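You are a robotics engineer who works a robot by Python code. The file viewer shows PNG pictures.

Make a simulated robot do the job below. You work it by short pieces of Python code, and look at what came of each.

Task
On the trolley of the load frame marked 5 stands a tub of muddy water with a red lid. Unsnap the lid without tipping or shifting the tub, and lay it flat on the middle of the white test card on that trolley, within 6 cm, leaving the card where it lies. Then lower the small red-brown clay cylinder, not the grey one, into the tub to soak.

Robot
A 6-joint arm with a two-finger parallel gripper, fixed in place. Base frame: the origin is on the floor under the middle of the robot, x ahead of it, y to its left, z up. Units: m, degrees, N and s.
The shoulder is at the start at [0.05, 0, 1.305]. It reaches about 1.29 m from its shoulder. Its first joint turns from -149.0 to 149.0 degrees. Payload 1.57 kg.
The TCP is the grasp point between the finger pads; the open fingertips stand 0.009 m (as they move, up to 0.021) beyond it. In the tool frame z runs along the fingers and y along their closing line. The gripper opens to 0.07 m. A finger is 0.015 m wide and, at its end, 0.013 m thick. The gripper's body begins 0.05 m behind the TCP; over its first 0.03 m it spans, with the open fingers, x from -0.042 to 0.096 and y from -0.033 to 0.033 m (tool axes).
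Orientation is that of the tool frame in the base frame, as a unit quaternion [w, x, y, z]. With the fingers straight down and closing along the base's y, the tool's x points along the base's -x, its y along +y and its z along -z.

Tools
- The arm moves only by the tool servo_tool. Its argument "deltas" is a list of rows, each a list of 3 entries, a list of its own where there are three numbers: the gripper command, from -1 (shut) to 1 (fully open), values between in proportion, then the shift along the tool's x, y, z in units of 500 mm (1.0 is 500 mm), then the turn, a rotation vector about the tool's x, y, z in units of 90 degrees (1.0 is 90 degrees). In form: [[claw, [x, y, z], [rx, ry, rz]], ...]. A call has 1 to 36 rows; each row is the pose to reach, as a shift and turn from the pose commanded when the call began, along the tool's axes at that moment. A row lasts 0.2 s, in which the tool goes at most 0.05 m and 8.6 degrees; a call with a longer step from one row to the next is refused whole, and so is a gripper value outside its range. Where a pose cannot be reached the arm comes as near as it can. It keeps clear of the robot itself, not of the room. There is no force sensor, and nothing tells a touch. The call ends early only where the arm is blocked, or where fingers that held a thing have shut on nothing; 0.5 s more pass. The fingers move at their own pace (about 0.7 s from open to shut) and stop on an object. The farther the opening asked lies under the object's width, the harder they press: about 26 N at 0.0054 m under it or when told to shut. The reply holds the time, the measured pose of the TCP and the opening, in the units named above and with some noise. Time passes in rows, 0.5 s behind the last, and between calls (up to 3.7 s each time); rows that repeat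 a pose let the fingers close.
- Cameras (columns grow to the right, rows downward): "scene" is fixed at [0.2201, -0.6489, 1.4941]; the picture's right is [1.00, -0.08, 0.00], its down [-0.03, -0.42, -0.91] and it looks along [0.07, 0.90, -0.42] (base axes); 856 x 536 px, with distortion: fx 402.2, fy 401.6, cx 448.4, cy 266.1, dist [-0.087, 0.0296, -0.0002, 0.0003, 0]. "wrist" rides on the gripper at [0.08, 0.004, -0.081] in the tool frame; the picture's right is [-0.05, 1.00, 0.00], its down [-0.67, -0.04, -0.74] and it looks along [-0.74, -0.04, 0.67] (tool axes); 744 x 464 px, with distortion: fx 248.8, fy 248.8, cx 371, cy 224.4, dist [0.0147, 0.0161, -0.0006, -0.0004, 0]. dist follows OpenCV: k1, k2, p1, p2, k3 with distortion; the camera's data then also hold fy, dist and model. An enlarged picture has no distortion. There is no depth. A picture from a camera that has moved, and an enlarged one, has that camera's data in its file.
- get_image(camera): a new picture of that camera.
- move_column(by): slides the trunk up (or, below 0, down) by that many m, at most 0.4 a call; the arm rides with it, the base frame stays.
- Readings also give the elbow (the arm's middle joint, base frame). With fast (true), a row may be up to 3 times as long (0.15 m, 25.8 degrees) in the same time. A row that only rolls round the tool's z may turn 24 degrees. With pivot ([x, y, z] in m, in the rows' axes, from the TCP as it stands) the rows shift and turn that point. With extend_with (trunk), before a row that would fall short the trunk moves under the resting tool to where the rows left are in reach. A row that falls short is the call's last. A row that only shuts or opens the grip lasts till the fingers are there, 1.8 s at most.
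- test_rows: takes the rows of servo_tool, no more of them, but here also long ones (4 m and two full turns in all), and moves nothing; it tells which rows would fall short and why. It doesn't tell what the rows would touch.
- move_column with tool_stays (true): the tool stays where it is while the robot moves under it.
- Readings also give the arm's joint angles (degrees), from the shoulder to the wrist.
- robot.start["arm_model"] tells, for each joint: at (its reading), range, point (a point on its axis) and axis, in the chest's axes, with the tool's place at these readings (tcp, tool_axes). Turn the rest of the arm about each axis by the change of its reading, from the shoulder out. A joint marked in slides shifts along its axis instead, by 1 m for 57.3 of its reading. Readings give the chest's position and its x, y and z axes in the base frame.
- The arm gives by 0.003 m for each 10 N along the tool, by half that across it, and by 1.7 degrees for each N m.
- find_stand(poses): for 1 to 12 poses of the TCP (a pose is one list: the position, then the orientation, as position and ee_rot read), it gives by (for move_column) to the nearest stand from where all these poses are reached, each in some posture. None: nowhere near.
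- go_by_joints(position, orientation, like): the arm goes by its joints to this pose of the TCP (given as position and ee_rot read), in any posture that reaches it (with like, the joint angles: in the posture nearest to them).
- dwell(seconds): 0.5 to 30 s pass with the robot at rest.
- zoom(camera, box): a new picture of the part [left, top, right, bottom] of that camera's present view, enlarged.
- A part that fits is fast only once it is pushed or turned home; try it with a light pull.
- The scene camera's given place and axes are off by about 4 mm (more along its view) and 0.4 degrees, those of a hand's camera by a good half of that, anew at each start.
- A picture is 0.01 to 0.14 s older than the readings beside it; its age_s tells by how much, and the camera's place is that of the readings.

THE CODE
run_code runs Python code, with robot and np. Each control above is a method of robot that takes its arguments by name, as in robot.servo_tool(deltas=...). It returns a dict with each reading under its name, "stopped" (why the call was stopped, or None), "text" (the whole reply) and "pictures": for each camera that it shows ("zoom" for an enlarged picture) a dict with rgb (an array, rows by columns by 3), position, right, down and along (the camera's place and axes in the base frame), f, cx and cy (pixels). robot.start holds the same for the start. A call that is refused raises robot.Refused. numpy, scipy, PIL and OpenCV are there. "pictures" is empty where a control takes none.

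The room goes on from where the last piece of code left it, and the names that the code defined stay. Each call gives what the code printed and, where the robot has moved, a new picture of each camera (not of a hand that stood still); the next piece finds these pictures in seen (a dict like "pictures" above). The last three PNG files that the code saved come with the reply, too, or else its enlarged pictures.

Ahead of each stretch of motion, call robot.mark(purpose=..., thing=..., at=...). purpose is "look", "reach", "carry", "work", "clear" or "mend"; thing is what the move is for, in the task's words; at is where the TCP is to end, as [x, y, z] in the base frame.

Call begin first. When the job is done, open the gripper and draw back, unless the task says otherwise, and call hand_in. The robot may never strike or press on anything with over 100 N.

Request:
begin()

```text
The code runs in /workdir/runs/start0.
clock: 0.0
position: [0.1553, 0.6294, 1.1186]
ee_rot: [0.001, 0.0, 1.0, -0.001]
width: 0.0694
joint angles: [-80.6, 0.0, 4.5, 4.5, 0.0, -90.0, 80.6]
elbow: [0.1377, 0.5286, 1.3042]
trunk travel left (down, up): [-0.8, 0.17]
chest position: [-0.0005, 0.0002, 1.3042]
chest axes: [[1.0, 0.0, 0.0002], [0.0, 1.0, -0.0001], [-0.0002, 0.0001, 1.0]]
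at 0 s; pictures: scene, wrist
```

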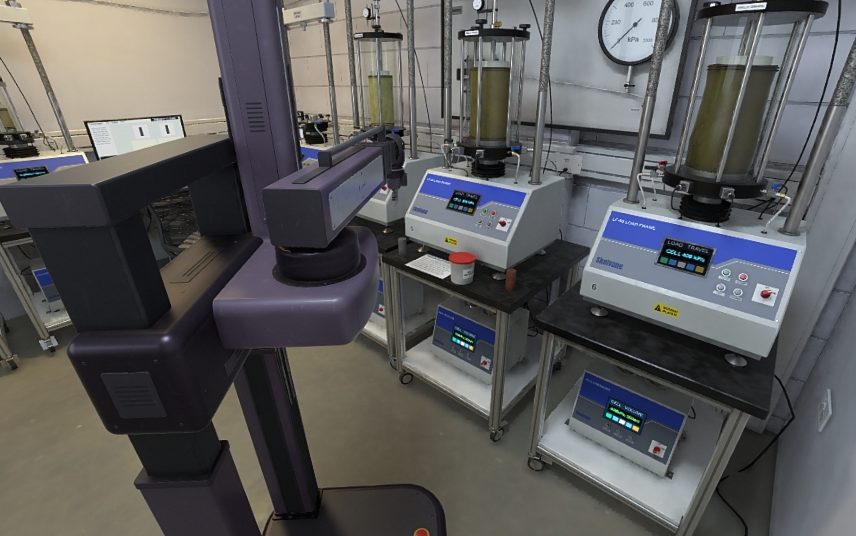

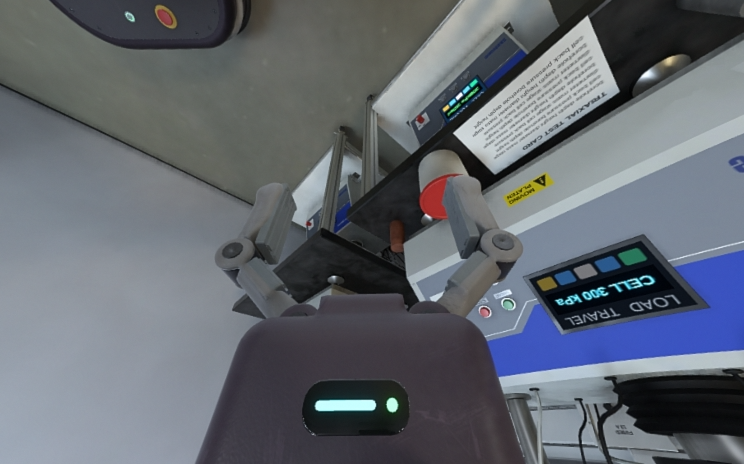

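```python
import pprint
s=robot.start
for k,v in s.items():
    if k!='pictures': print(k, v)
for c,p in s['pictures'].items():
    print(c,{k:v for k,v in p.items() if k!='rgb'})
z1=robot.zoom(camera='scene',box=[380,210,540,310])
z2=robot.zoom(camera='scene',box=[430,240,500,295])
z3=robot.zoom(camera='wrist',box=[370,120,520,270])
print(z1['text'])
```

```text
stopped None
text clock: 0.0
position: [0.1553, 0.6294, 1.1186]
ee_rot: [0.001, 0.0, 1.0, -0.001]
width: 0.0694
joint angles: [-80.6, 0.0, 4.5, 4.5, 0.0, -90.0, 80.6]
elbow: [0.1377, 0.5286, 1.3042]
trunk travel left (down, up): [-0.8, 0.17]
chest position: [-0.0005, 0.0002, 1.3042]
chest axes: [[1.0, 0.0, 0.0002], [0.0, 1.0, -0.0001], [-0.0002, 0.0001, 1.0]]
clock 0.0
position [0.1553, 0.6294, 1.1186]
ee_rot [0.001, 0.0, 1.0, -0.001]
width 0.0694
joint angles [-80.6, 0.0, 4.5, 4.5, 0.0, -90.0, 80.6]
elbow [0.1377, 0.5286, 1.3042]
trunk travel left (down, up) [-0.8, 0.17]
chest position [-0.0005, 0.0002, 1.3042]
chest axes [[1.0, 0.0, 0.0002], [0.0, 1.0, -0.0001], [-0.0002, 0.0001, 1.0]]
arm_model {'at': [-80.6, 0.01, 4.53, 4.53, -0.04, -89.97, 80.62], 'range': [[-147.0, 147.0], [0.0, 0.0], [0.0, 18.0], [0.0, 18.0], [-164.0, 164.0], [-115.0, 115.0], [-172.0, 172.0]], 'point': [[0.0502, -0.0001, -0.1099], [0.0503, -0.0001, 0.0001], [0.122, 0.4331, 0.0002], [0.1382, 0.5309, 0.0002], [0.1382, 0.5309, 0.0002], [0.1545, 0.6296, 0.0002], [0.1545, 0.6296, -0.0648]], 'axis': [[-0.0002, 0.0001, -1.0], [0.0, 0.0, 0.0], [0.1633, 0.9866, 0.0], [0.1633, 0.9866, 0.0], [0.1633, 0.9866, 0.0], [0.9866, -0.1633, 0.0005], [0.0006, 0.0006, -1.0]], 'slides': [False, False, True, True, False, False, False], 'tcp': [0.1546, 0.6297, -0.1859], 'tool_axes': [[-1.0, 0.0003, -0.0006], [0.0003, 1.0, 0.0006], [0.0006, 0.0006, -1.0]]}
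scene {'position': array([ 0.2201, -0.6489,  1.4941]), 'right': array([ 0.9968, -0.0801,  0.    ]), 'down': array([-0.0338, -0.4203, -0.9067]), 'along': array([ 0.0726,  0.9038, -0.4217]), 'f': 402.2, 'cx': 448.4, 'cy': 266.1, 'fy': 401.6, 'dist': array([-0.087 ,  0.0296, -0.0002,  0.0003,  0.    ]), 'model': 'radial', 'age_s': 0.101}
wrist {'position': array([0.0747, 0.6368, 1.2006]), 'right': array([5.290e-02, 9.986e-01, 6.000e-04]), 'down': array([ 0.6664, -0.0357,  0.7447]), 'along': array([ 0.7438, -0.039 , -0.6673]), 'f': 248.8, 'cx': 371.0, 'cy': 224.4, 'fy': 248.8, 'dist': array([ 0.0147,  0.0161, -0.0006, -0.0004,  0.    ]), 'model': 'radial', 'age_s': 0.037}
5.32 times; it has an f, cx and cy of its own
at 0 s; pictures: 002_zoom.png, 003_zoom.png, 004_zoom.png
```

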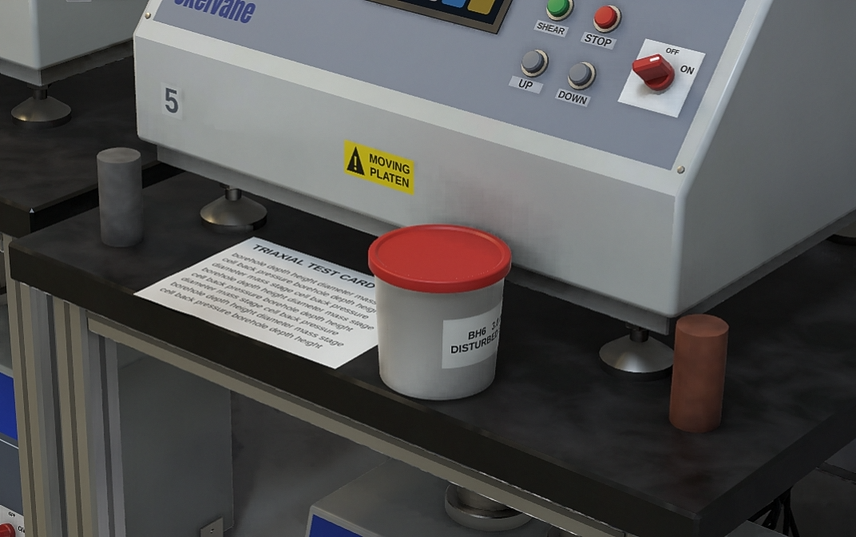

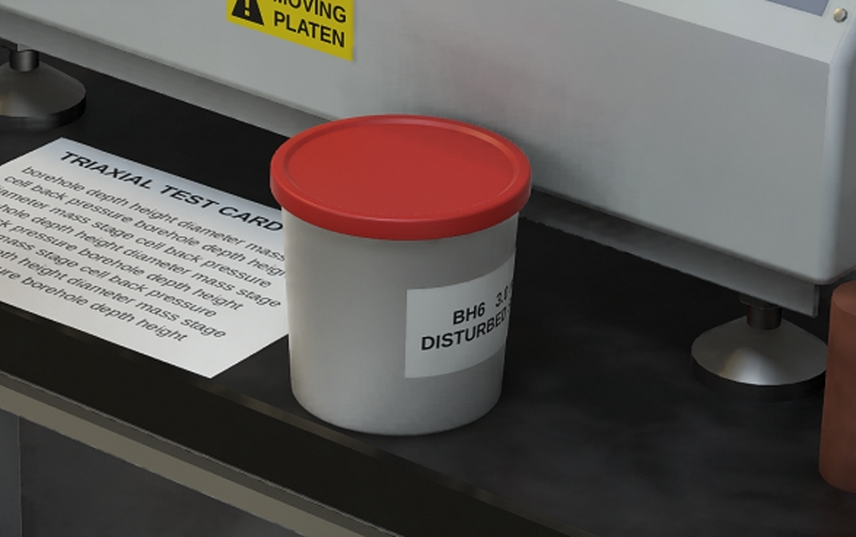

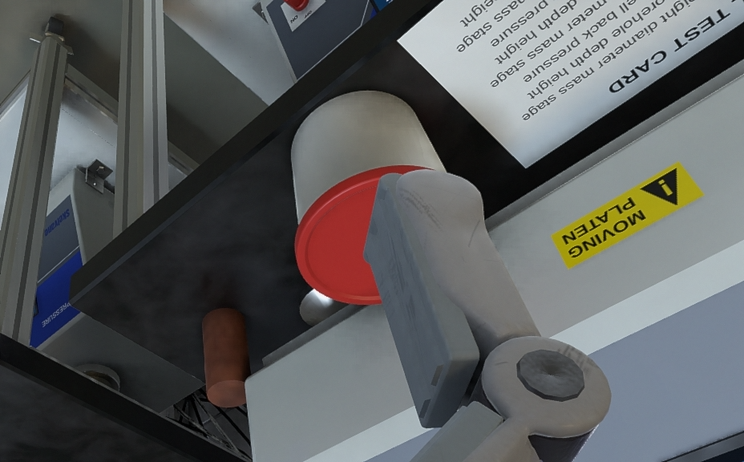

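```python
import cv2
from PIL import Image
from scipy.spatial.transform import Rotation as Rot
def ray(p,u,v):
    if 'dist' in p and p['dist'] is not None and np.any(p['dist']):
        K=np.array([[p['f'],0,p['cx']],[0,p.get('fy',p['f']),p['cy']],[0,0,1]])
        x,y=cv2.undistortPoints(np.array([[[u,v]]],float),K,np.array(p['dist']))[0,0]
    else:
        x=(u-p['cx'])/p['f'];y=(v-p['cy'])/p.get('fy',p['f'])
    d=np.array(p['right'])*x+np.array(p['down'])*y+np.array(p['along'])
    return np.array(p['position']),d/np.linalg.norm(d)
def proj(p,X):
    X=np.atleast_2d(X)-np.array(p['position'])
    R=np.array([p['right'],p['down'],p['along']])
    c=X@R.T
    K=np.array([[p['f'],0,p['cx']],[0,p.get('fy',p['f']),p['cy']],[0,0,1]])
    d=np.array(p['dist']) if 'dist' in p and p['dist'] is not None else np.zeros(5)
    return cv2.projectPoints(c,np.zeros(3),np.zeros(3),K,d)[0][:,0]
def tri(*rs):
    A=np.zeros((3,3));b=np.zeros(3)
    for o,d in rs:
        M=np.eye(3)-np.outer(d,d);A+=M;b+=M@o
    X=np.linalg.solve(A,b)
    return X,[np.linalg.norm(np.cross(X-o,d)) for o,d in rs]
def onz(r,z):
    o,d=r;return o+d*(z-o[2])/d[2]
Z1=z1['pictures']['zoom'];Z2=z2['pictures']['zoom'];Z3=z3['pictures']['zoom']
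print({k:v for k,v in Z1.items() if k!='rgb'})
z4=robot.zoom(camera='wrist',box=[440,0,744,190]);Z4=z4['pictures']['zoom']
print('card near right',tri(ray(Z1,334,369),ray(Z3,397,40)))
print('cyl top',tri(ray(Z1,702,325),ray(Z3,227,393)))
print('table corner',tri(ray(Z1,712,518),ray(Z3,72,284)))
z5=robot.zoom(camera='scene',box=[440,245,484,273]);Z5=z5['pictures']['zoom']
z6=robot.zoom(camera='wrist',box=[400,140,500,230]);Z6=z6['pictures']['zoom']
```

```text
{'position': array([ 0.2201, -0.6489,  1.4941]), 'right': array([ 0.9968, -0.0801,  0.    ]), 'down': array([-0.0338, -0.4203, -0.9067]), 'along': array([ 0.0726,  0.9038, -0.4217]), 'f': 2141.6, 'cx': 365.5, 'cy': 300.9, 'age_s': 0.101}
card near right (array([0.31018237, 0.7739257 , 0.77463521]), [np.float64(0.0008123783317385249), np.float64(0.0008123783317384278)])
cyl top (array([0.56073335, 0.67579656, 0.84628173]), [np.float64(0.0026588432294015244), np.float64(0.002658843229401684)])
table corner (array([0.53894834, 0.55422894, 0.7557035 ]), [np.float64(0.012331280942885797), np.float64(0.012331280942885782)])
at 0 s; pictures: 005_zoom.png, 006_zoom.png, 007_zoom.png
```

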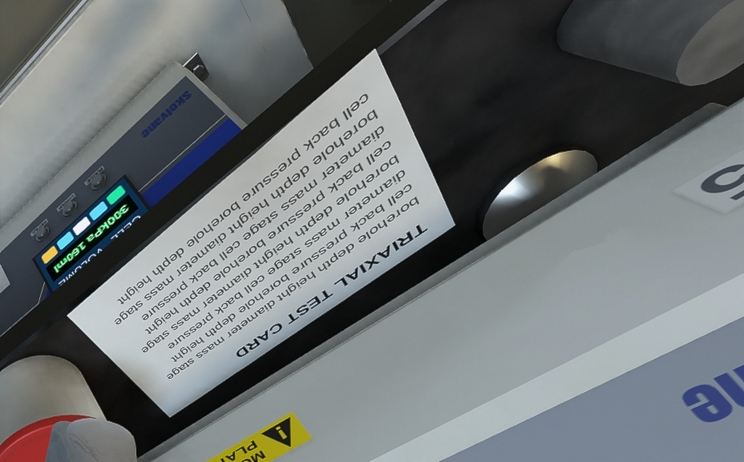

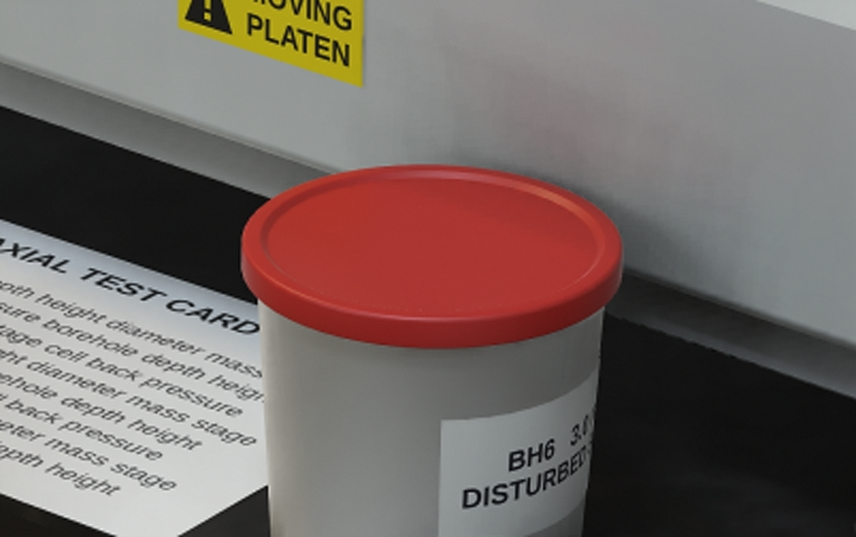

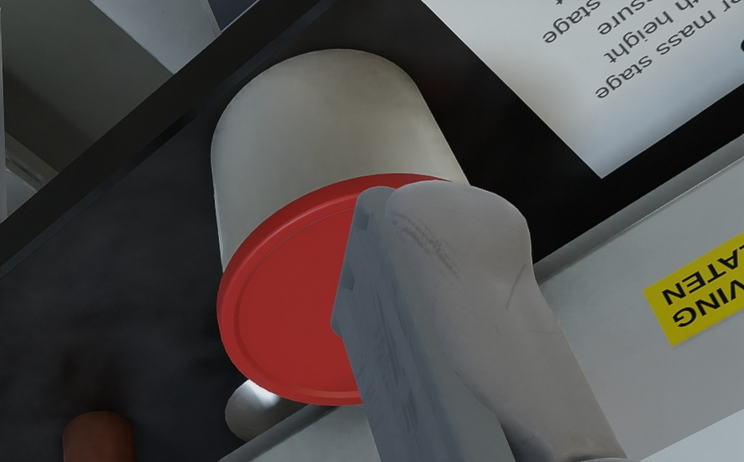

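```python
pts={}
pts['card nr']=tri(ray(Z1,334,369),ray(Z4,67,316))
pts['card nl']=tri(ray(Z1,134,293),ray(Z4,375,48))
pts['card fl']=tri(ray(Z1,253,236),ray(Z4,455,225))
pts['grey top']=tri(ray(Z1,119,155),ray(Z4,722,42))
pts['label tl']=tri(ray(Z1,345,140),ray(Z3,703,197))
pts['label bl']=tri(ray(Z1,345,173),ray(Z3,680,163))
pts['label br']=tri(ray(Z1,414,195),ray(Z3,551,234))
pts['label tr']=tri(ray(Z1,414,162),ray(Z3,570,269))
for k,v in pts.items(): print(k,np.round(v[0],4),np.round(v[1][0],4))
zt=0.773
print('card fr',onz(ray(Z4,170,417),zt))
from scipy.optimize import least_squares
def redmask(im):
    im=im.astype(float);return (im[...,0]>1.9*im[...,1])&(im[...,0]>60)&(im[...,0]>1.9*im[...,2])
def outline(m):
    cs,_=cv2.findContours(m.astype(np.uint8),cv2.RETR_EXTERNAL,cv2.CHAIN_APPROX_NONE)
    return max(cs,key=cv2.contourArea)[:,0].astype(float)
o5=outline(redmask(Z5['rgb']));o6=outline(redmask(Z6['rgb']))
o6=o6[(o6[:,0]<325)|(o6[:,1]<179)]
th=np.linspace(0,2*np.pi,180,endpoint=False)
def circ(x,y,z,r): return np.c_[x+r*np.cos(th),y+r*np.sin(th),np.full(len(th),z)]
def sil(p,P,o):
    h=cv2.convexHull(proj(p,P).astype(np.float32))
    return np.array([cv2.pointPolygonTest(h,(float(a),float(b)),True) for a,b in o])
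def res(q):
    P=np.r_[circ(q[0],q[1],q[2],q[3]-0.001),circ(q[0],q[1],q[2]-0.001,q[3]),circ(q[0],q[1],q[2]-q[4],q[3])]
    return np.r_[sil(Z5,P,o5[::5]),sil(Z6,P,o6[::3])]
r=least_squares(res,[0.37,0.76,0.87,0.05,0.01],diff_step=1e-3,loss='soft_l1')
print(r.x,np.std(r.fun))
L=r.x
# tub walls
def resb(q):
    P=np.r_[circ(L[0],L[1],q[0],q[1]),circ(L[0],L[1],L[2]-L[4],q[2])]
    return sil(Z2,P,[(282,215),(286,300),(290,380),(519,220),(510,300),(502,385),(397,436),(340,429),(460,425)])
rb=least_squares(resb,[0.773,0.043,0.047],diff_step=1e-3);print(rb.x,rb.fun)
for n,uv in dict(tl=(10,243),tr=(712,518)).items(): print(n,onz(ray(Z1,*uv),zt))
print('cyl base front',onz(ray(Z1,695,432),zt), 'dia',52/Z1['f']*np.dot(np.array([0.56,0.676,0.82])-Z1['position'],Z1['along']))
z7=robot.zoom(camera='scene',box=[340,100,600,300]);Z7=z7['pictures']['zoom']
z8=robot.zoom(camera='scene',box=[360,120,440,210]);Z8=z8['pictures']['zoom']
z9=robot.zoom(camera='wrist',box=[200,150,540,340]);Z9=z9['pictures']['zoom']
```

```text
card nr [0.3105 0.7738 0.7749] 0.0004
card nl [0.1598 0.9093 0.7806] 0.0007
card fl [0.2573 1.0132 0.7816] 0.0014
grey top [0.1495 1.0078 0.8606] 0.0006
label tl [0.327  0.8949 0.9093] 0.0021
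label bl [0.3271 0.8965 0.8817] 0.0018
label br [0.3756 0.8493 0.8799] 0.0028
label tr [0.3759 0.8499 0.9069] 0.0022
card fr [0.40902131 0.87995081 0.773     ]
[0.38539026 0.7620227  0.87260427 0.05274633 0.00809766] 3.9358031026495315
[0.77448589 0.04286242 0.04796969] [ 4.66958691  3.49106111  2.61671866 -4.74860567 -3.11780081 -2.94099575
 -0.24879232 -0.47192098  0.76520052]
tl [0.05315866 1.03673647 0.773     ]
tr [0.54364613 0.54199458 0.773     ]
cyl base front [0.55842675 0.65932365 0.773     ] dia 0.03657650595816212
at 0 s; pictures: 008_zoom.png, 009_zoom.png, 010_zoom.png
```

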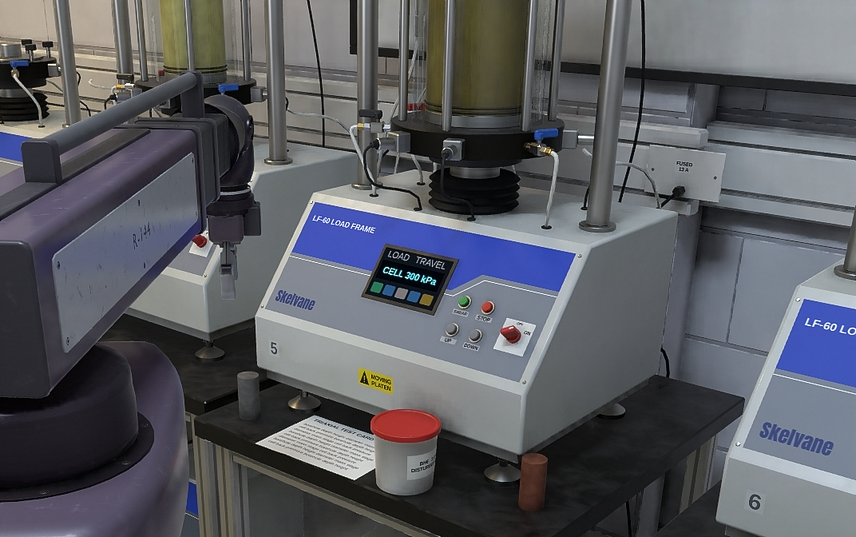

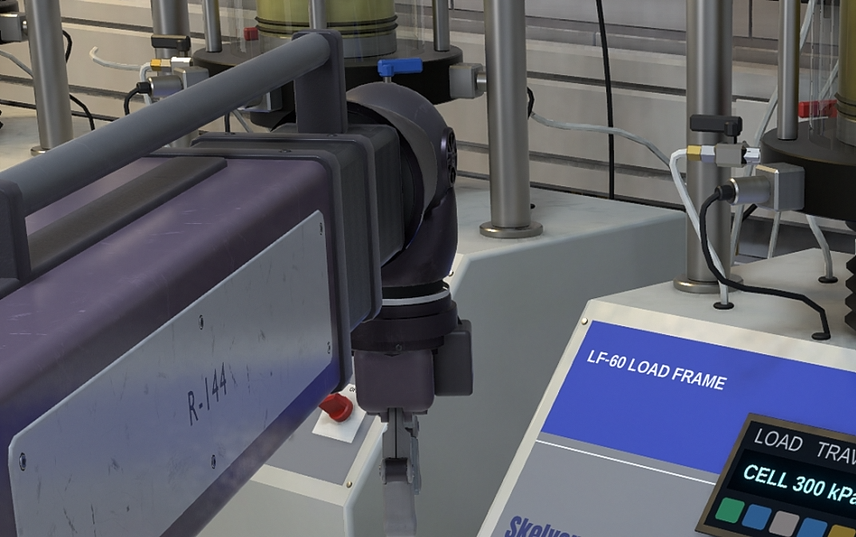

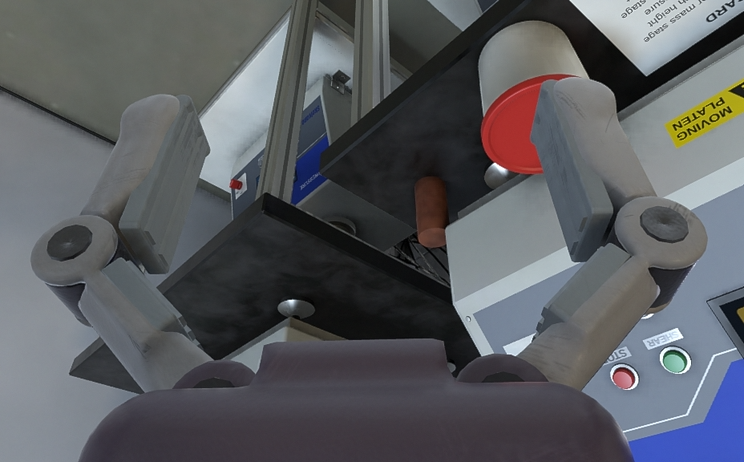

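```python
def q2R(q): return Rot.from_quat([q[1],q[2],q[3],q[0]])
def R2q(R): q=R.as_quat();return [q[3],q[0],q[1],q[2]]
cmd={'p':np.array(s['position']),'R':q2R(s['ee_rot']),'g':1.0}
def ori(az,tilt):
    a=np.radians(az);t=np.radians(tilt)
    h=np.array([np.cos(a),np.sin(a),0]);z=h*np.cos(t)-np.array([0,0,1])*np.sin(t)
    x=np.array([-np.sin(a),np.cos(a),0]);y=np.cross(z,x)
    return Rot.from_matrix(np.c_[x,y,z])
def gw(w): return float(np.clip(w/0.035-1,-1,1))
def torows(poses):
    return [[float(g),(cmd['R'].inv().apply(p-cmd['p'])/0.5).tolist(),((cmd['R'].inv()*R).as_rotvec(degrees=True)/90).tolist()] for p,R,g in poses]
def seg(a,b,v=0.035,w=7.0,n=None,ease=True):
    p0,R0,g0=a;p1,R1,g1=b
    rv=(R0.inv()*R1).as_rotvec(degrees=True)
    if n is None: n=max(1,int(np.ceil(max(np.linalg.norm(p1-p0)/v,np.linalg.norm(rv)/w)*(1.15 if ease else 1))))
    out=[]
    for i in range(1,n+1):
        t=i/n
        if ease: t=0.5*t+0.5*(3*t*t-2*t**3)
        out.append((p0+(p1-p0)*t,R0*Rot.from_rotvec(rv*t,degrees=True),g0+(g1-g0)*t))
    return out
def now(): return (cmd['p'].copy(),cmd['R'],cmd['g'])
def run(poses,**kw):
    r=robot.servo_tool(deltas=torows(poses),**kw)
    cmd['p'],cmd['R'],cmd['g']=np.array(poses[-1][0]),poses[-1][1],poses[-1][2]
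    print(r['text']);print('stopped',r['stopped'],'err mm',np.round((np.array(r['position'])-cmd['p'])*1000,1),'deg',np.round((cmd['R'].inv()*q2R(r['ee_rot'])).as_rotvec(degrees=True),2))
    return r
AZ=47.5
n=np.array([np.cos(np.radians(AZ)),np.sin(np.radians(AZ)),0]);l=np.array([-n[1],n[0],0]);up=np.array([0,0,1.])
C=np.array(L[:3]);E=C-n*0.052
P1=E-n*0.09+up*0.10
print(P1)
ps=seg(now(),(P1,ori(AZ,50),gw(0.05)))
print(len(ps),robot.test_rows(deltas=torows(ps))['text'])
for t in (0,15,30,50):
    print(t,robot.find_stand(poses=[list(E)+R2q(ori(AZ,t))])['text'])
```

```text
[0.28945645 0.65732932 0.97260427]
10 would fall short: row 1, 2, 3, 4, 5, 6, 7, 8, 9, 10 (row 1: the arm can't take that pose from this posture; short by 0.012 m and 3.0 degrees; no clear posture reaches the last pose from here; with extend_with the robot looks for a place from which the rows are in reach)
0 by: None
15 by: None
30 by: None
50 by: None
at 0 s; pictures: scene, wrist
```

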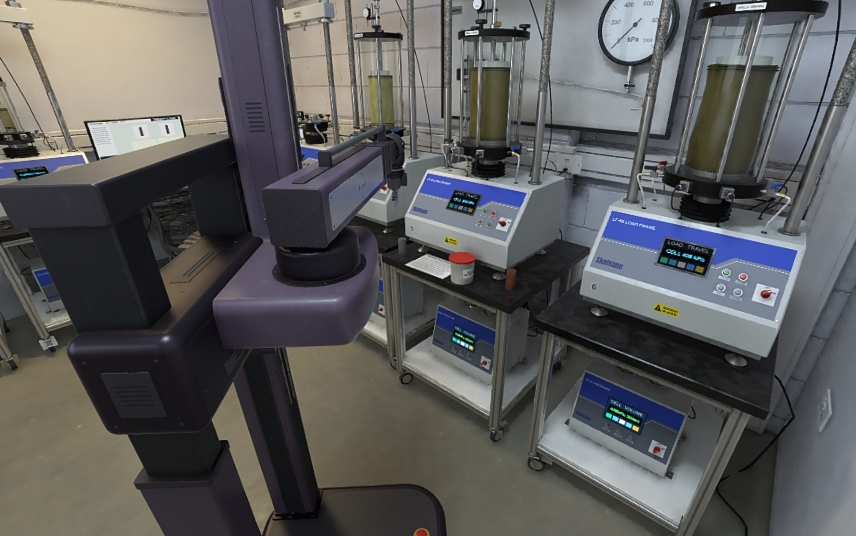

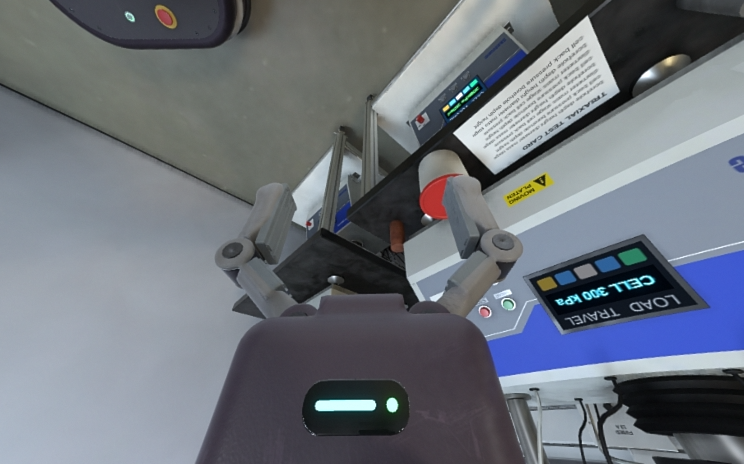

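```python
p0,R0,g0=now()
for name,(dp,R) in dict(dn1=([0,0,-0.01],R0),dn3=([0,0,-0.03],R0),dn10=([0,0,-0.1],R0),up3=([0,0,0.03],R0),x=([0.04,0,0],R0),y=([0,0.04,0],R0),yaw=([0,0,0],ori(AZ,90)),tilt=([0,0,0],ori(90,80)),tilt2=([0,0,0.186*(1-np.sin(np.radians(50)))],ori(AZ,50))).items():
    ps=seg(now(),(p0+np.array(dp),R,1.0))
    print(name,len(ps),robot.test_rows(deltas=torows(ps))['text'])
for t in (90,70,50,30,0):
  for az in (47.5,70,90):
    print(t,az,robot.find_stand(poses=[[float(x) for x in list(E)+R2q(ori(az,t))]])['text'])
print(robot.find_stand(poses=[s['position']+s['ee_rot']])['text'])
for dz in (0.01,0.02,0.033,0.05,0.1,0.2):
    print(dz,robot.find_stand(poses=[list(p0-up*dz)+s['ee_rot']])['text'])
help(robot.servo_tool)
```

```text
dn1 1 would fall short: row 1 (row 1: the arm can't take that pose from this posture; short by 0.01 m and 0.0 degrees; no clear posture reaches the last pose from here; with extend_with the robot looks for a place from which the rows are in reach)
dn3 1 would fall short: row 1 (row 1: the arm can't take that pose from this posture; short by 0.03 m and 0.0 degrees; no clear posture reaches the last pose from here; with extend_with the robot looks for a place from which the rows are in reach)
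dn10 4 would fall short: row 1, 2, 3, 4 (row 1: the arm can't take that pose from this posture; short by 0.02 m and 0.0 degrees; the last pose is in reach with the trunk moved by -0.1 m; with extend_with the robot looks for a place from which the rows are in reach)
up3 1 would fall short: row 1 (row 1: the arm can't take that pose from this posture; short by 0.03 m and 0.0 degrees; no clear posture reaches the last pose from here; with extend_with the robot looks for a place from which the rows are in reach)
x 2 every row is in reach
y 2 every row is in reach
yaw 7 every row is in reach
tilt 2 every row is in reach
tilt2 10 would fall short: row 2, 3, 4, 5, 6, 7, 8, 9, 10 (row 2: the arm can't take that pose from this posture; short by 0.007 m and 6.0 degrees; another posture of the arm reaches the last pose; with extend_with the robot looks for a place from which the rows are in reach)
90 47.5 by: None
90 70 by: None
90 90 by: None
70 47.5 by: None
70 70 by: None
70 90 by: None
50 47.5 by: None
50 70 by: None
50 90 by: None
30 47.5 by: None
30 70 by: None
30 90 by: None
0 47.5 by: None
0 70 by: None
0 90 by: None
by: 0.0
0.01 by: None
0.02 by: None
0.033 by: None
0.05 by: None
0.1 by: -0.1
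0.2 by: -0.2
Help on function call in module __main__:

call(**given)
at 0 s; pictures: scene, wrist
```

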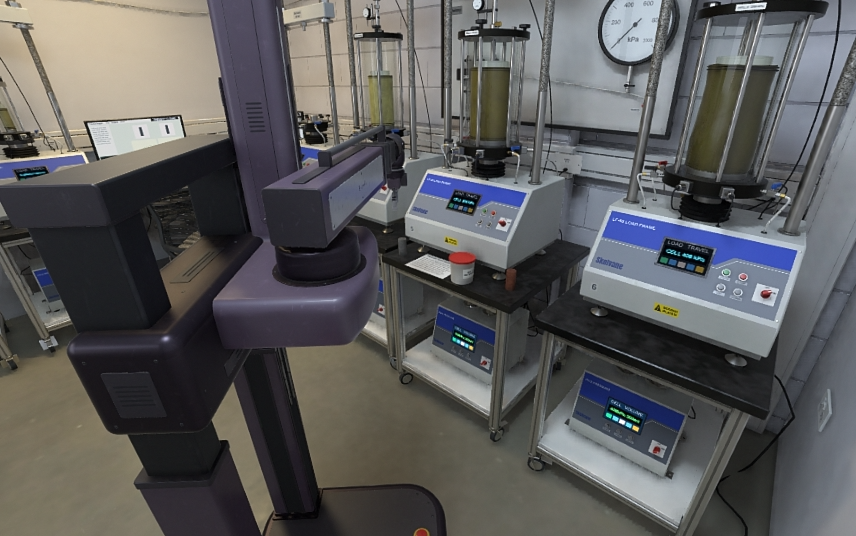

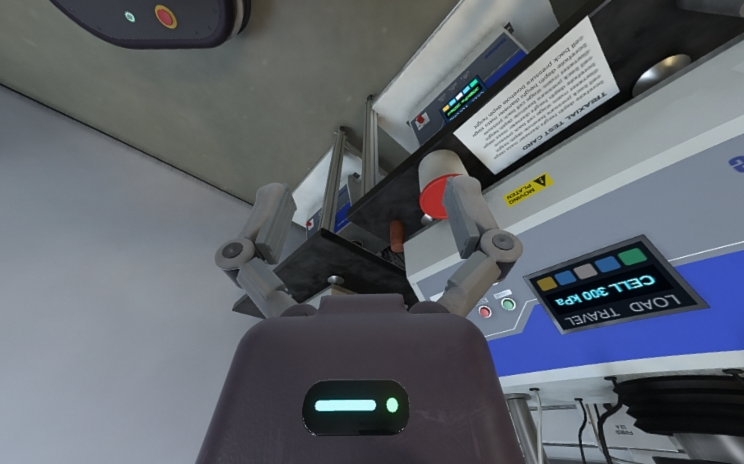

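```python
LW=0.1861
def wrist(p,R): return p-R.apply([0,0,LW])
def wseg(a,xy,R1,g1,v=0.035,w=7.0,n=None,ease=True):
    """wrist centre stays at its height; TCP ends over xy"""
    p0,R0,g0=a
    W0=wrist(p0,R0);W1=np.array([xy[0],xy[1],0.])-R1.apply([0,0,LW]);W1[2]=W0[2]
    p1=W1+R1.apply([0,0,LW])
    if n is None: n=len(seg(a,(p1,R1,g1),v,w,ease=ease))
    return [(W+R.apply([0,0,LW]),R,g) for W,R,g in seg((W0,R0,g0),(W1,R1,g1),n=n,ease=ease)]
def col(by):
    r=robot.move_column(by=float(by));cmd['p']=cmd['p']+up*by
    print(r['text']);print('stopped',r['stopped'],'err mm',np.round((np.array(r['position'])-cmd['p'])*1000,1))
    return r
P1=E-n*0.07
ps=wseg(now(),P1,ori(AZ,5),gw(0.03))
t=robot.test_rows(deltas=torows(ps))['text'];print(len(ps),t,ps[-1][0])
if 'every row' in t:
    robot.mark(purpose='reach',thing='red lid of the tub',at=[float(P1[0]),float(P1[1]),float(ps[-1][0][2]-0.30)])
    r=run(ps)
    A0=robot.get_image(camera='wrist')['pictures']['wrist']
    r=col(-0.30)
```

```text
16 every row is in reach [0.30296825 0.67207487 1.28847957]
clock: 3.6
position: [0.302, 0.6709, 1.2893]
ee_rot: [0.243, 0.27, 0.686, 0.631]
width: 0.0302
joint angles: [-76.7, 0.0, 2.0, 2.0, -79.8, -29.7, 171.4]
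elbow: [0.1513, 0.4349, 1.3065]
joints allow a turn about the tool's z of: [0.0, -340.0]
trunk travel left (down, up): [-0.8, 0.17]
chest position: [-0.0004, 0.0001, 1.3042]
chest axes: [[1.0, 0.0, 0.0001], [0.0, 1.0, 0.0], [-0.0001, 0.0, 1.0]]
stopped None err mm [-1.  -1.2  0.8] deg [-0.05 -0.05  0.43]
clock: 7.4
position: [0.3018, 0.6714, 0.9881]
ee_rot: [0.244, 0.27, 0.686, 0.63]
width: 0.0302
joint angles: [-76.7, 0.0, 2.0, 2.0, -80.0, -29.7, 171.4]
elbow: [0.1542, 0.4396, 1.0009]
trunk travel left (down, up): [-0.5, 0.47]
chest position: [-0.0005, -0.0008, 1.0047]
chest axes: [[1.0, 0.0, 0.0001], [0.0, 1.0, -0.0001], [-0.0001, 0.0001, 1.0]]
stopped None err mm [-1.2 -0.7 -0.4]
at 7 s; pictures: scene, wrist
```

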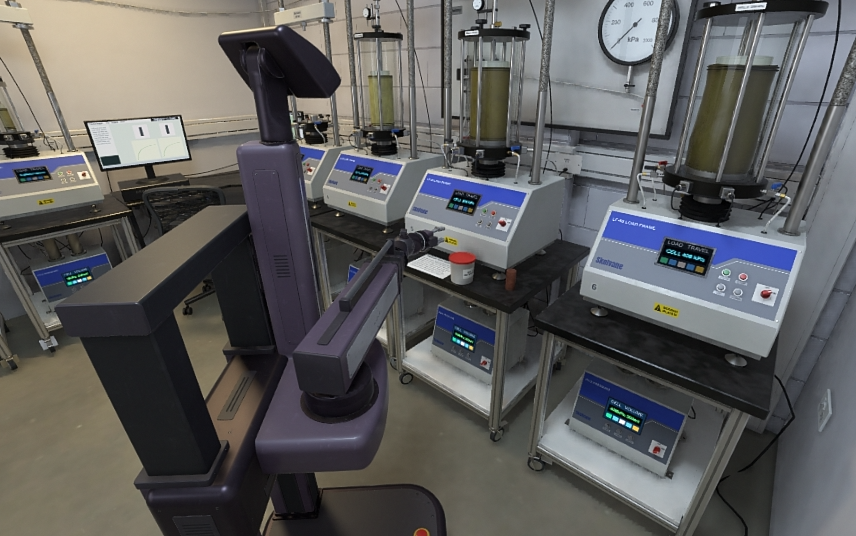

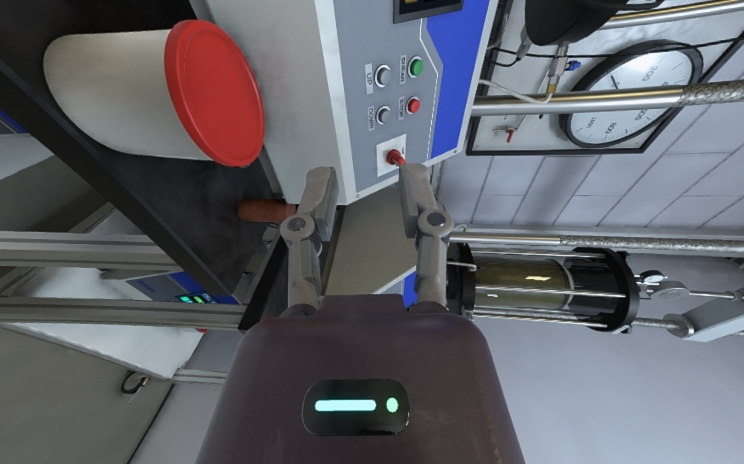

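```python
A1=seen['wrist']
B1=robot.zoom(camera='wrist',box=[30,5,300,175])['pictures']['zoom']
B2=robot.zoom(camera='wrist',box=[270,140,470,265])['pictures']['zoom']
B3=robot.zoom(camera='scene',box=[385,215,495,290])['pictures']['zoom']
oB=outline(redmask(B1['rgb']))
def lidP(q): return np.r_[circ(q[0],q[1],q[2],q[3]-0.001),circ(q[0],q[1],q[2]-0.001,q[3]),circ(q[0],q[1],q[2]-q[4],q[3])]
def res(q):
    P=lidP(q)
    return np.r_[sil(Z5,P+q[5]*Z5['right']+q[6]*Z5['down'],o5[::5]),sil(Z6,P+q[7]*Z6['right']+q[8]*Z6['down'],o6[::3]),sil(B1,P,oB[::4]),q[5:7]/0.011*5,q[7:9]/0.002*5]
def lsq(f,x0,**kw):
    x0=np.array(x0,float)
    r=least_squares(lambda y:f(y-1+x0),np.ones(len(x0)),diff_step=1e-4,**kw);r.x=r.x-1+x0;return r
r=lsq(res,list(L)+[0,0,0,0],loss='soft_l1');print(np.round(r.x,4),np.std(r.fun));L2=r.x
```

```text
[ 0.3917  0.766   0.8604  0.0519  0.0089 -0.0042 -0.01   -0.0029  0.0019] 0.88967999884639
at 7 s; pictures: 054_zoom.png, 055_zoom.png, 056_zoom.png
```

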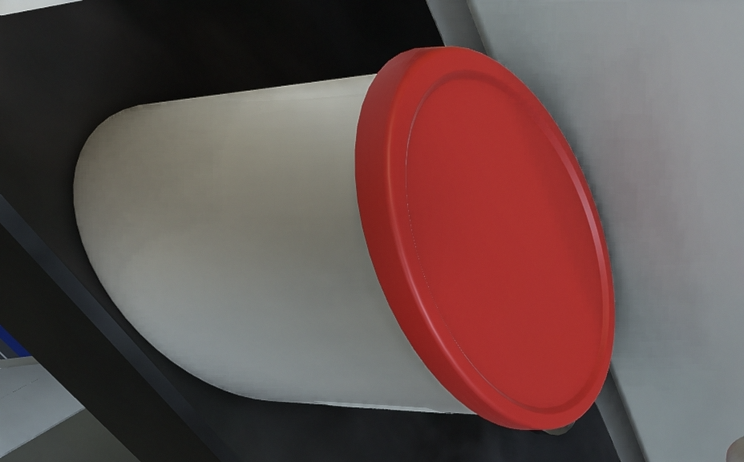

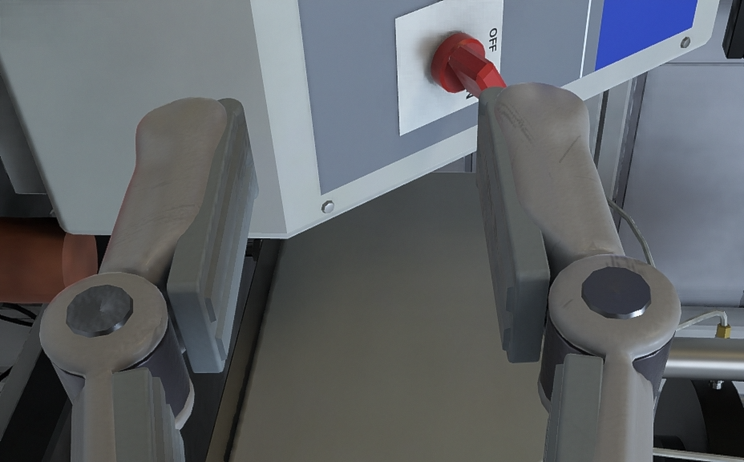

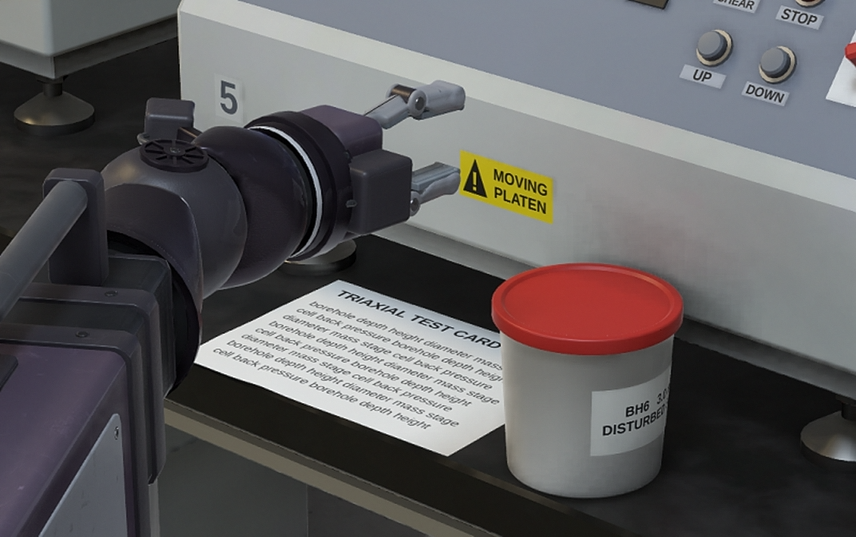

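```python
robot.mark(purpose='reach',thing='red lid of the tub',at=[float(x) for x in cmd['p']-up*0.129])
r=col(-0.129)
A2=robot.get_image(camera='wrist')['pictures']['wrist']
C1=robot.zoom(camera='wrist',box=[170,0,470,190])['pictures']['zoom']
C2=robot.zoom(camera='scene',box=[415,235,495,290])['pictures']['zoom']
r2=r
```

```text
clock: 9.4
position: [0.3025, 0.6712, 0.8595]
ee_rot: [0.245, 0.27, 0.686, 0.63]
width: 0.0302
joint angles: [-76.7, 0.0, 2.0, 2.0, -80.0, -29.8, 171.5]
elbow: [0.1517, 0.4368, 0.8763]
trunk travel left (down, up): [-0.371, 0.599]
chest position: [-0.0006, -0.0008, 0.8751]
chest axes: [[1.0, 0.0, 0.0002], [0.0, 1.0, 0.0], [-0.0002, 0.0, 1.0]]
stopped None err mm [-0.5 -0.9  0. ]
at 9 s; pictures: scene, wrist, 059_zoom.png, 060_zoom.png
```

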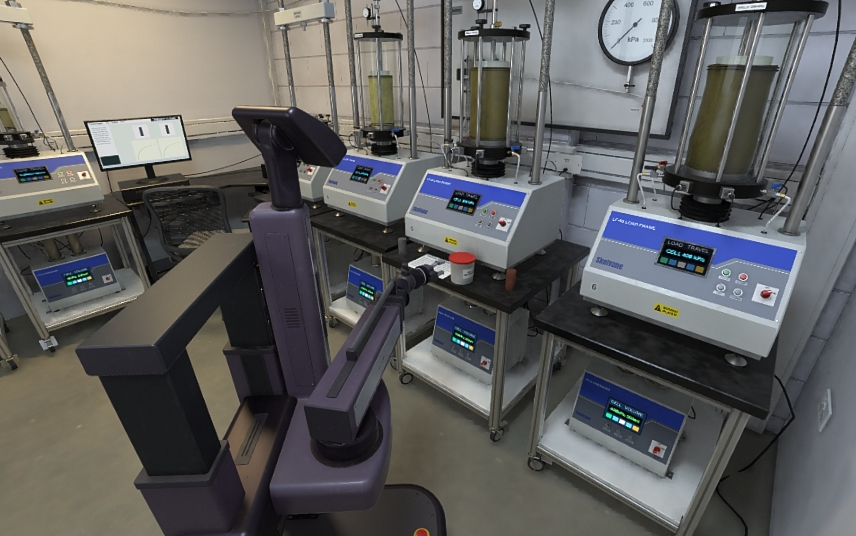

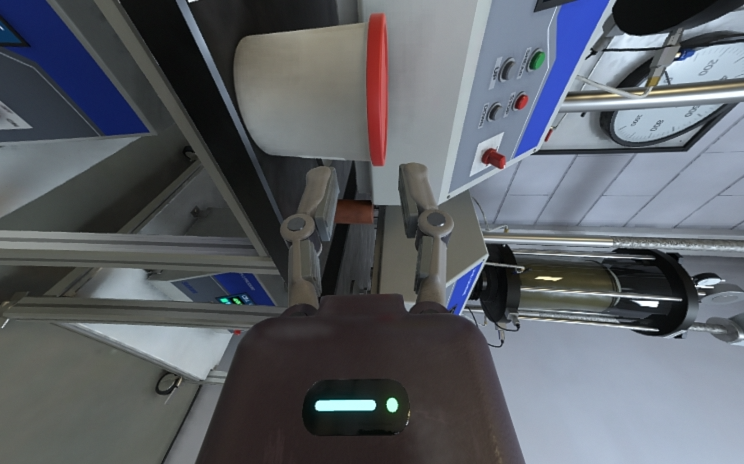

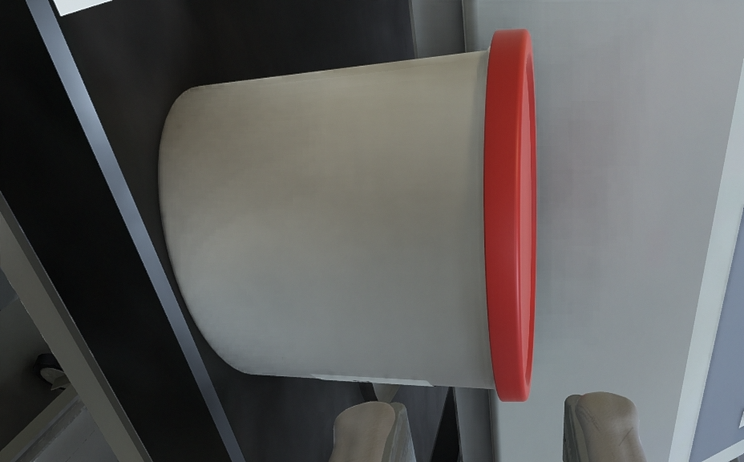

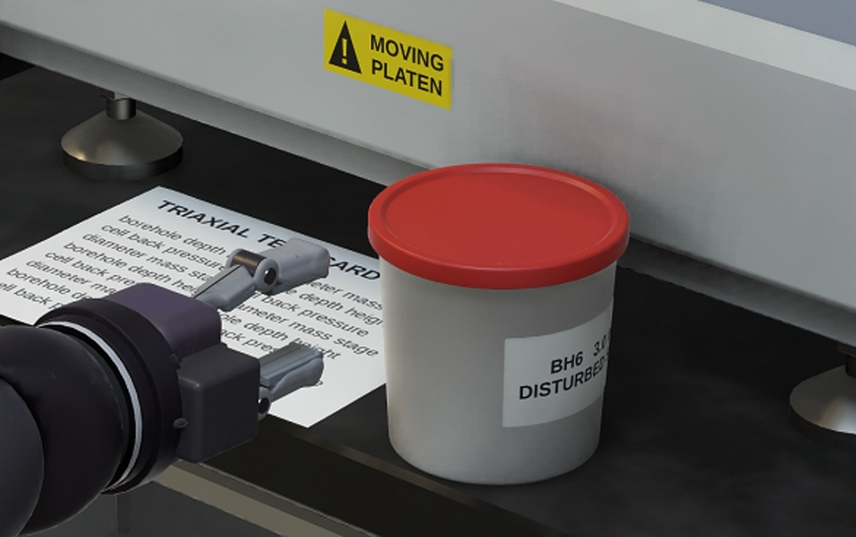

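```python
oC=outline(redmask(C1['rgb']));oC2=outline(redmask(C2['rgb']))
def corr(p,e):
    q=dict(p);M=np.array([p['right'],p['down'],p['along']]).T
    q['position']=np.array(p['position'])+M@e[:3]
    M2=M@Rot.from_rotvec(e[3:6]).as_matrix()
    q['right'],q['down'],q['along']=M2.T
    return q
sift=cv2.SIFT_create()
def match(a,b,tol=0.012):
    ka,da=sift.detectAndCompute(cv2.cvtColor(a['rgb'],cv2.COLOR_RGB2GRAY),None)
    kb,db=sift.detectAndCompute(cv2.cvtColor(b['rgb'],cv2.COLOR_RGB2GRAY),None)
    out=[]
    for m,k in cv2.BFMatcher().knnMatch(da,db,k=2):
        if m.distance<0.7*k.distance:
            u,v=ka[m.queryIdx].pt,kb[m.trainIdx].pt
            if np.hypot(u[0]-v[0],u[1]-v[1])<15: continue
            if abs(epi(a,b,u,v))<tol: out.append((u,v))
    return out
def epi(a,b,u,v):
    o1,d1=ray(a,*u);o2,d2=ray(b,*v);nn=np.cross(o2-o1,d1);return nn@d2/np.linalg.norm(nn)
M12=match(A1,A2);M01=match(A0,A1);print(len(M12),len(M01))
tubC=[(480,51),(400,61),(300,73),(210,85),(159,170),(163,225),(181,302),(212,350),(260,375),(300,377),(450,387),(485,388)]
tubB=[(370,75),(250,90),(150,103),(74,195),(93,270),(150,346),(220,391),(280,402),(465,413),(90,135)]
tubS=[(282,215),(286,300),(290,380),(519,220),(510,300),(502,385),(397,436),(340,429),(460,425)]
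feat=[((334,369),Z4,(67,316)),((134,293),Z4,(375,48)),((253,236),Z4,(455,225)),((345,140),Z3,(703,197)),((414,195),Z3,(551,234))]
def resall(q):
    ew=q[8:14];es=q[14:20];P=lidP(q)
    T=np.r_[circ(q[0],q[1],q[5],q[6]-0.002),circ(q[0],q[1],q[5]+0.003,q[6]),circ(q[0],q[1],q[2]-q[4],q[7])]
    w=lambda p:corr(p,ew);sc=lambda p:corr(p,es)
    a0,a1,a2=w(A0),w(A1),w(A2)
    cardz=[tri(ray(sc(Z1),*u),ray(w(p),*v))[0][2]-q[5] for u,p,v in feat[:3]]
    return np.r_[sil(sc(Z5),P,o5[::25])/2,sil(w(Z6),P,o6[::15])/3,sil(w(B1),P,oB[::25]),sil(w(C1),P,oC[::15]),
      sil(w(C1),T,tubC),sil(w(B1),T,tubB),sil(sc(Z2),T,tubS)/2,
      [epi(a1,a2,u,v)*250 for u,v in M12[::2]],[epi(a0,a1,u,v)*250 for u,v in M01[::2]],
      [epi(sc(Z1),w(p),u,v)*600 for u,p,v in feat],np.array(cardz)/0.001,
      ew[:3]/0.002,ew[3:]/0.004,es[:3]/0.005,es[3:]/0.007]
r=lsq(resall,list(L2[:5])+[0.765,0.042,0.047]+[0]*12,loss='soft_l1');Q=r.x
print(np.round(Q[:8],4),np.round(Q[8:14],4),np.round(Q[14:],4),np.std(r.fun))
ew=Q[8:14];es=Q[14:20]
for u,p,v in feat: print(np.round(tri(ray(corr(Z1,es),*u),ray(corr(p,ew),*v))[0],4))
# finger model check
def toolpts(r,P): return np.array(r['position'])+q2R(r['ee_rot']).apply(P)
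D=robot.zoom(camera='wrist',box=[290,140,450,240])['pictures']['zoom']
def draw(p,P,name,pairs=None):
    im=p['rgb'].copy()
    for u,v in proj(p,P): cv2.circle(im,(int(round(u)),int(round(v))),2,(0,255,0),-1)
    Image.fromarray(im).save(name)
FP=np.array([[x,y*sg,z] for x in (-.0075,.0075) for y in (0.0151,0.0281) for sg in (-1,1) for z in (0.019,)])
draw(corr(D,ew),toolpts(r2,FP),'a.png');draw(corr(C2,es),toolpts(r2,FP),'b.png')
```

```text
79 29
[0.3929 0.7662 0.8618 0.0521 0.0086 0.7607 0.0434 0.0483] [ 0.0012 -0.0005 -0.0002 -0.0013  0.0042 -0.0008] [ 0.0011 -0.0004 -0.0079 -0.006   0.0026 -0.0068] 1.1322512781399552
[0.3172 0.7812 0.7607]
[0.1632 0.9251 0.7608]
[0.2638 1.034  0.7613]
[0.3339 0.9069 0.897 ]
[0.3832 0.8587 0.8683]
at 9 s; pictures: a.png, b.png
```

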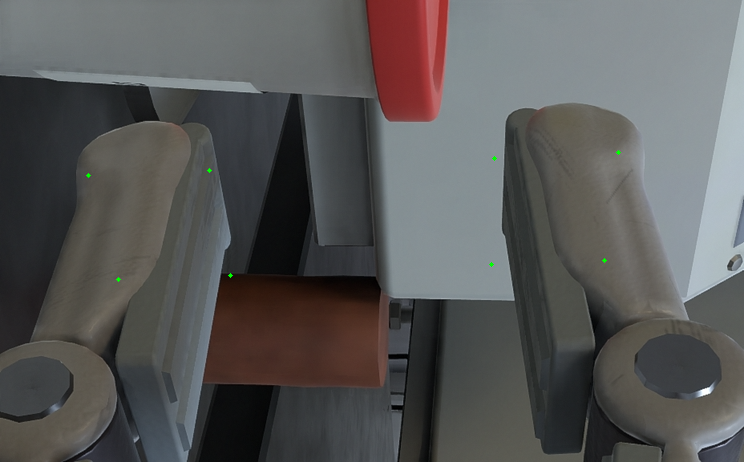

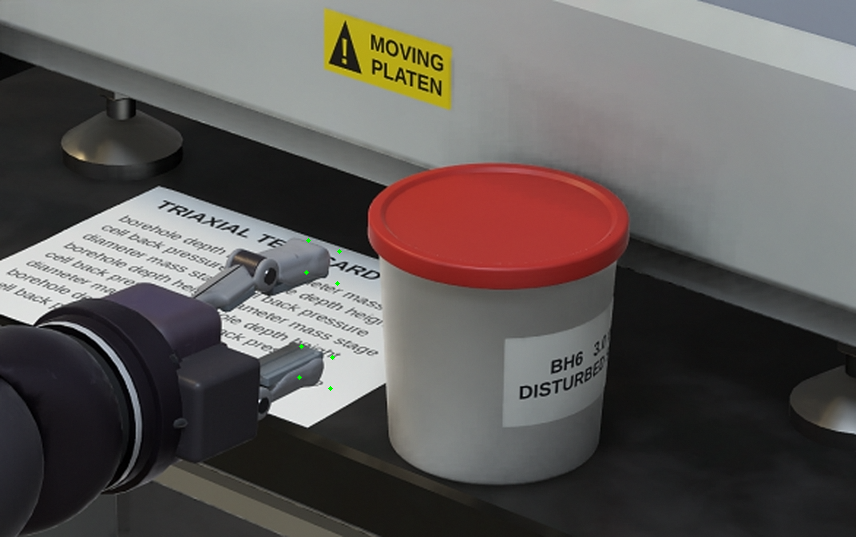

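```python
def fres(q):
    dx,dy,zt_,h,wd=q
    Pw=np.array([[dx+wd,dy+h,zt_],[dx-wd,dy+h,zt_],[dx+wd,dy-h,zt_],[dx-wd,dy-h,zt_]])
    a=proj(corr(D,ew),toolpts(r2,Pw))-np.array([(507,112),(503,234),(208,125),(230,247)])
    b=proj(corr(C2,es),toolpts(r2,Pw[1:]))-np.array([(328,277),(293,341),(323,352)])
    return np.r_[a.ravel()/3,b.ravel()]
r=lsq(fres,[0,0,0.019,0.015,0.0075]);print(np.round(r.x,4),np.round(r.fun,1));FO=r.x
C3=robot.zoom(camera='scene',box=[428,250,458,280])['pictures']['zoom']
print('lid in n,l',Q[:3]@n,Q[:3]@l,' TCP',np.array(r2['position'])@n,np.array(r2['position'])@l)
cs=np.array([tri(ray(corr(Z1,es),*u),ray(corr(p,ew),*v))[0] for u,p,v in feat]);print(cs@n,cs@l)
ZT=0.7607
fr=onz(ray(corr(Z4,ew),170,417),ZT);CARD=(cs[:3].sum(0)+fr)/4;print('card',CARD,CARD@n,CARD@l,fr)
for uv in [(50,0),(150,233),(243,460)]:
    X=onz(ray(corr(C1,ew),*uv),ZT);print('edge',X@n,X@l)
CY=tri(ray(corr(Z1,es),702,325),ray(corr(Z3,ew),227,393),ray(corr(D,ew),384,332));print(CY,CY[0]@n,CY[0]@l)
```

```text
[0.0048 0.0009 0.0193 0.0154 0.0079] [ 0.1  0.6 -0.2 -0.3 -0.2  0.7 -0.2 -0.9  0.6 -0.2 -1.5 -0.5  0.7  0. ]
lid in n,l 0.8303448226123867 0.22797489121006978  TCP 0.6992265862706926 0.23042975296656865
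[0.79031538 0.79226552 0.94057254 0.89422354 0.89197323] [0.29390713 0.50465567 0.5040798  0.36646743 0.29763425]
card [0.29068726 0.90778735 0.76087897] 0.865676504537638 0.39897511106610367 [0.41854017 0.89083296 0.7607    ]
edge 0.789715271760722 0.29615287741075524
edge 0.7879952075468009 0.24818222252146502
edge 0.7827225341110643 0.1718632370168446
(array([0.5699026 , 0.68034897, 0.83798936]), [np.float64(0.0005674345053647518), np.float64(0.001071165314199793), np.float64(0.000715233542265203)]) 0.8866264906243799 0.03946083568275581
at 9 s; pictures: 063_zoom.png
```

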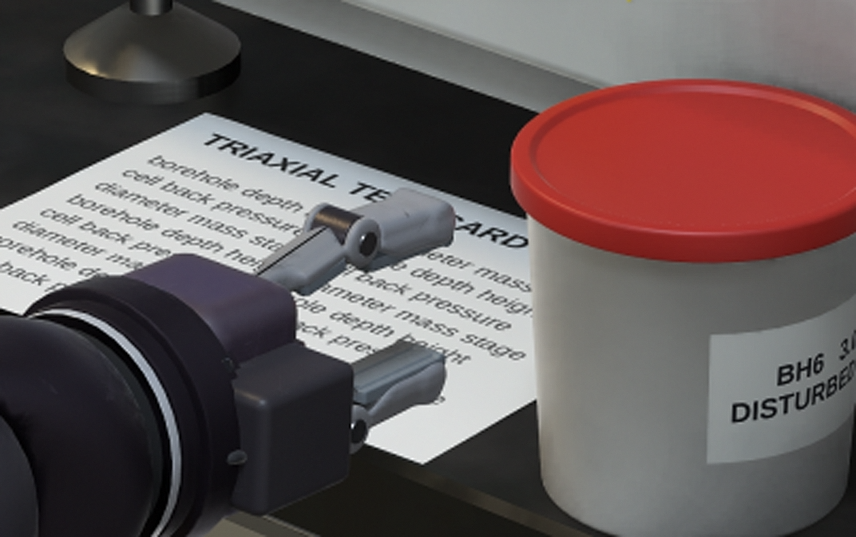

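```python
def nl(a,b): return n*a+l*b
ps=wseg(now(),nl(0.7575,0.2232),ori(AZ,5.4),gw(0.02),v=0.015)
robot.mark(purpose='reach',thing='red lid of the tub',at=[float(x) for x in ps[-1][0]])
r3=run(ps)
E1=robot.zoom(camera='wrist',box=[170,30,470,230])['pictures']['zoom']
E2=robot.zoom(camera='scene',box=[435,245,485,285])['pictures']['zoom']
E3=robot.zoom(camera='wrist',box=[305,140,429,218])['pictures']['zoom']
```

```text
clock: 10.9
position: [0.3458, 0.7087, 0.8577]
ee_rot: [0.244, 0.269, 0.689, 0.627]
width: 0.0201
joint angles: [-73.4, 0.0, 3.4, 3.4, -77.9, -26.6, 169.3]
elbow: [0.1939, 0.4757, 0.8746]
joints allow a turn about the tool's z of: [0.0, -340.0]
trunk travel left (down, up): [-0.371, 0.599]
chest position: [-0.0006, -0.0008, 0.8751]
chest axes: [[1.0, 0.0, 0.0002], [0.0, 1.0, 0.0], [-0.0002, 0.0, 1.0]]
stopped None err mm [-1.4 -0.6 -0.5] deg [ 0.02 -0.09  0.07]
at 11 s; pictures: scene, wrist, 065_zoom.png, 066_zoom.png, 067_zoom.png
```

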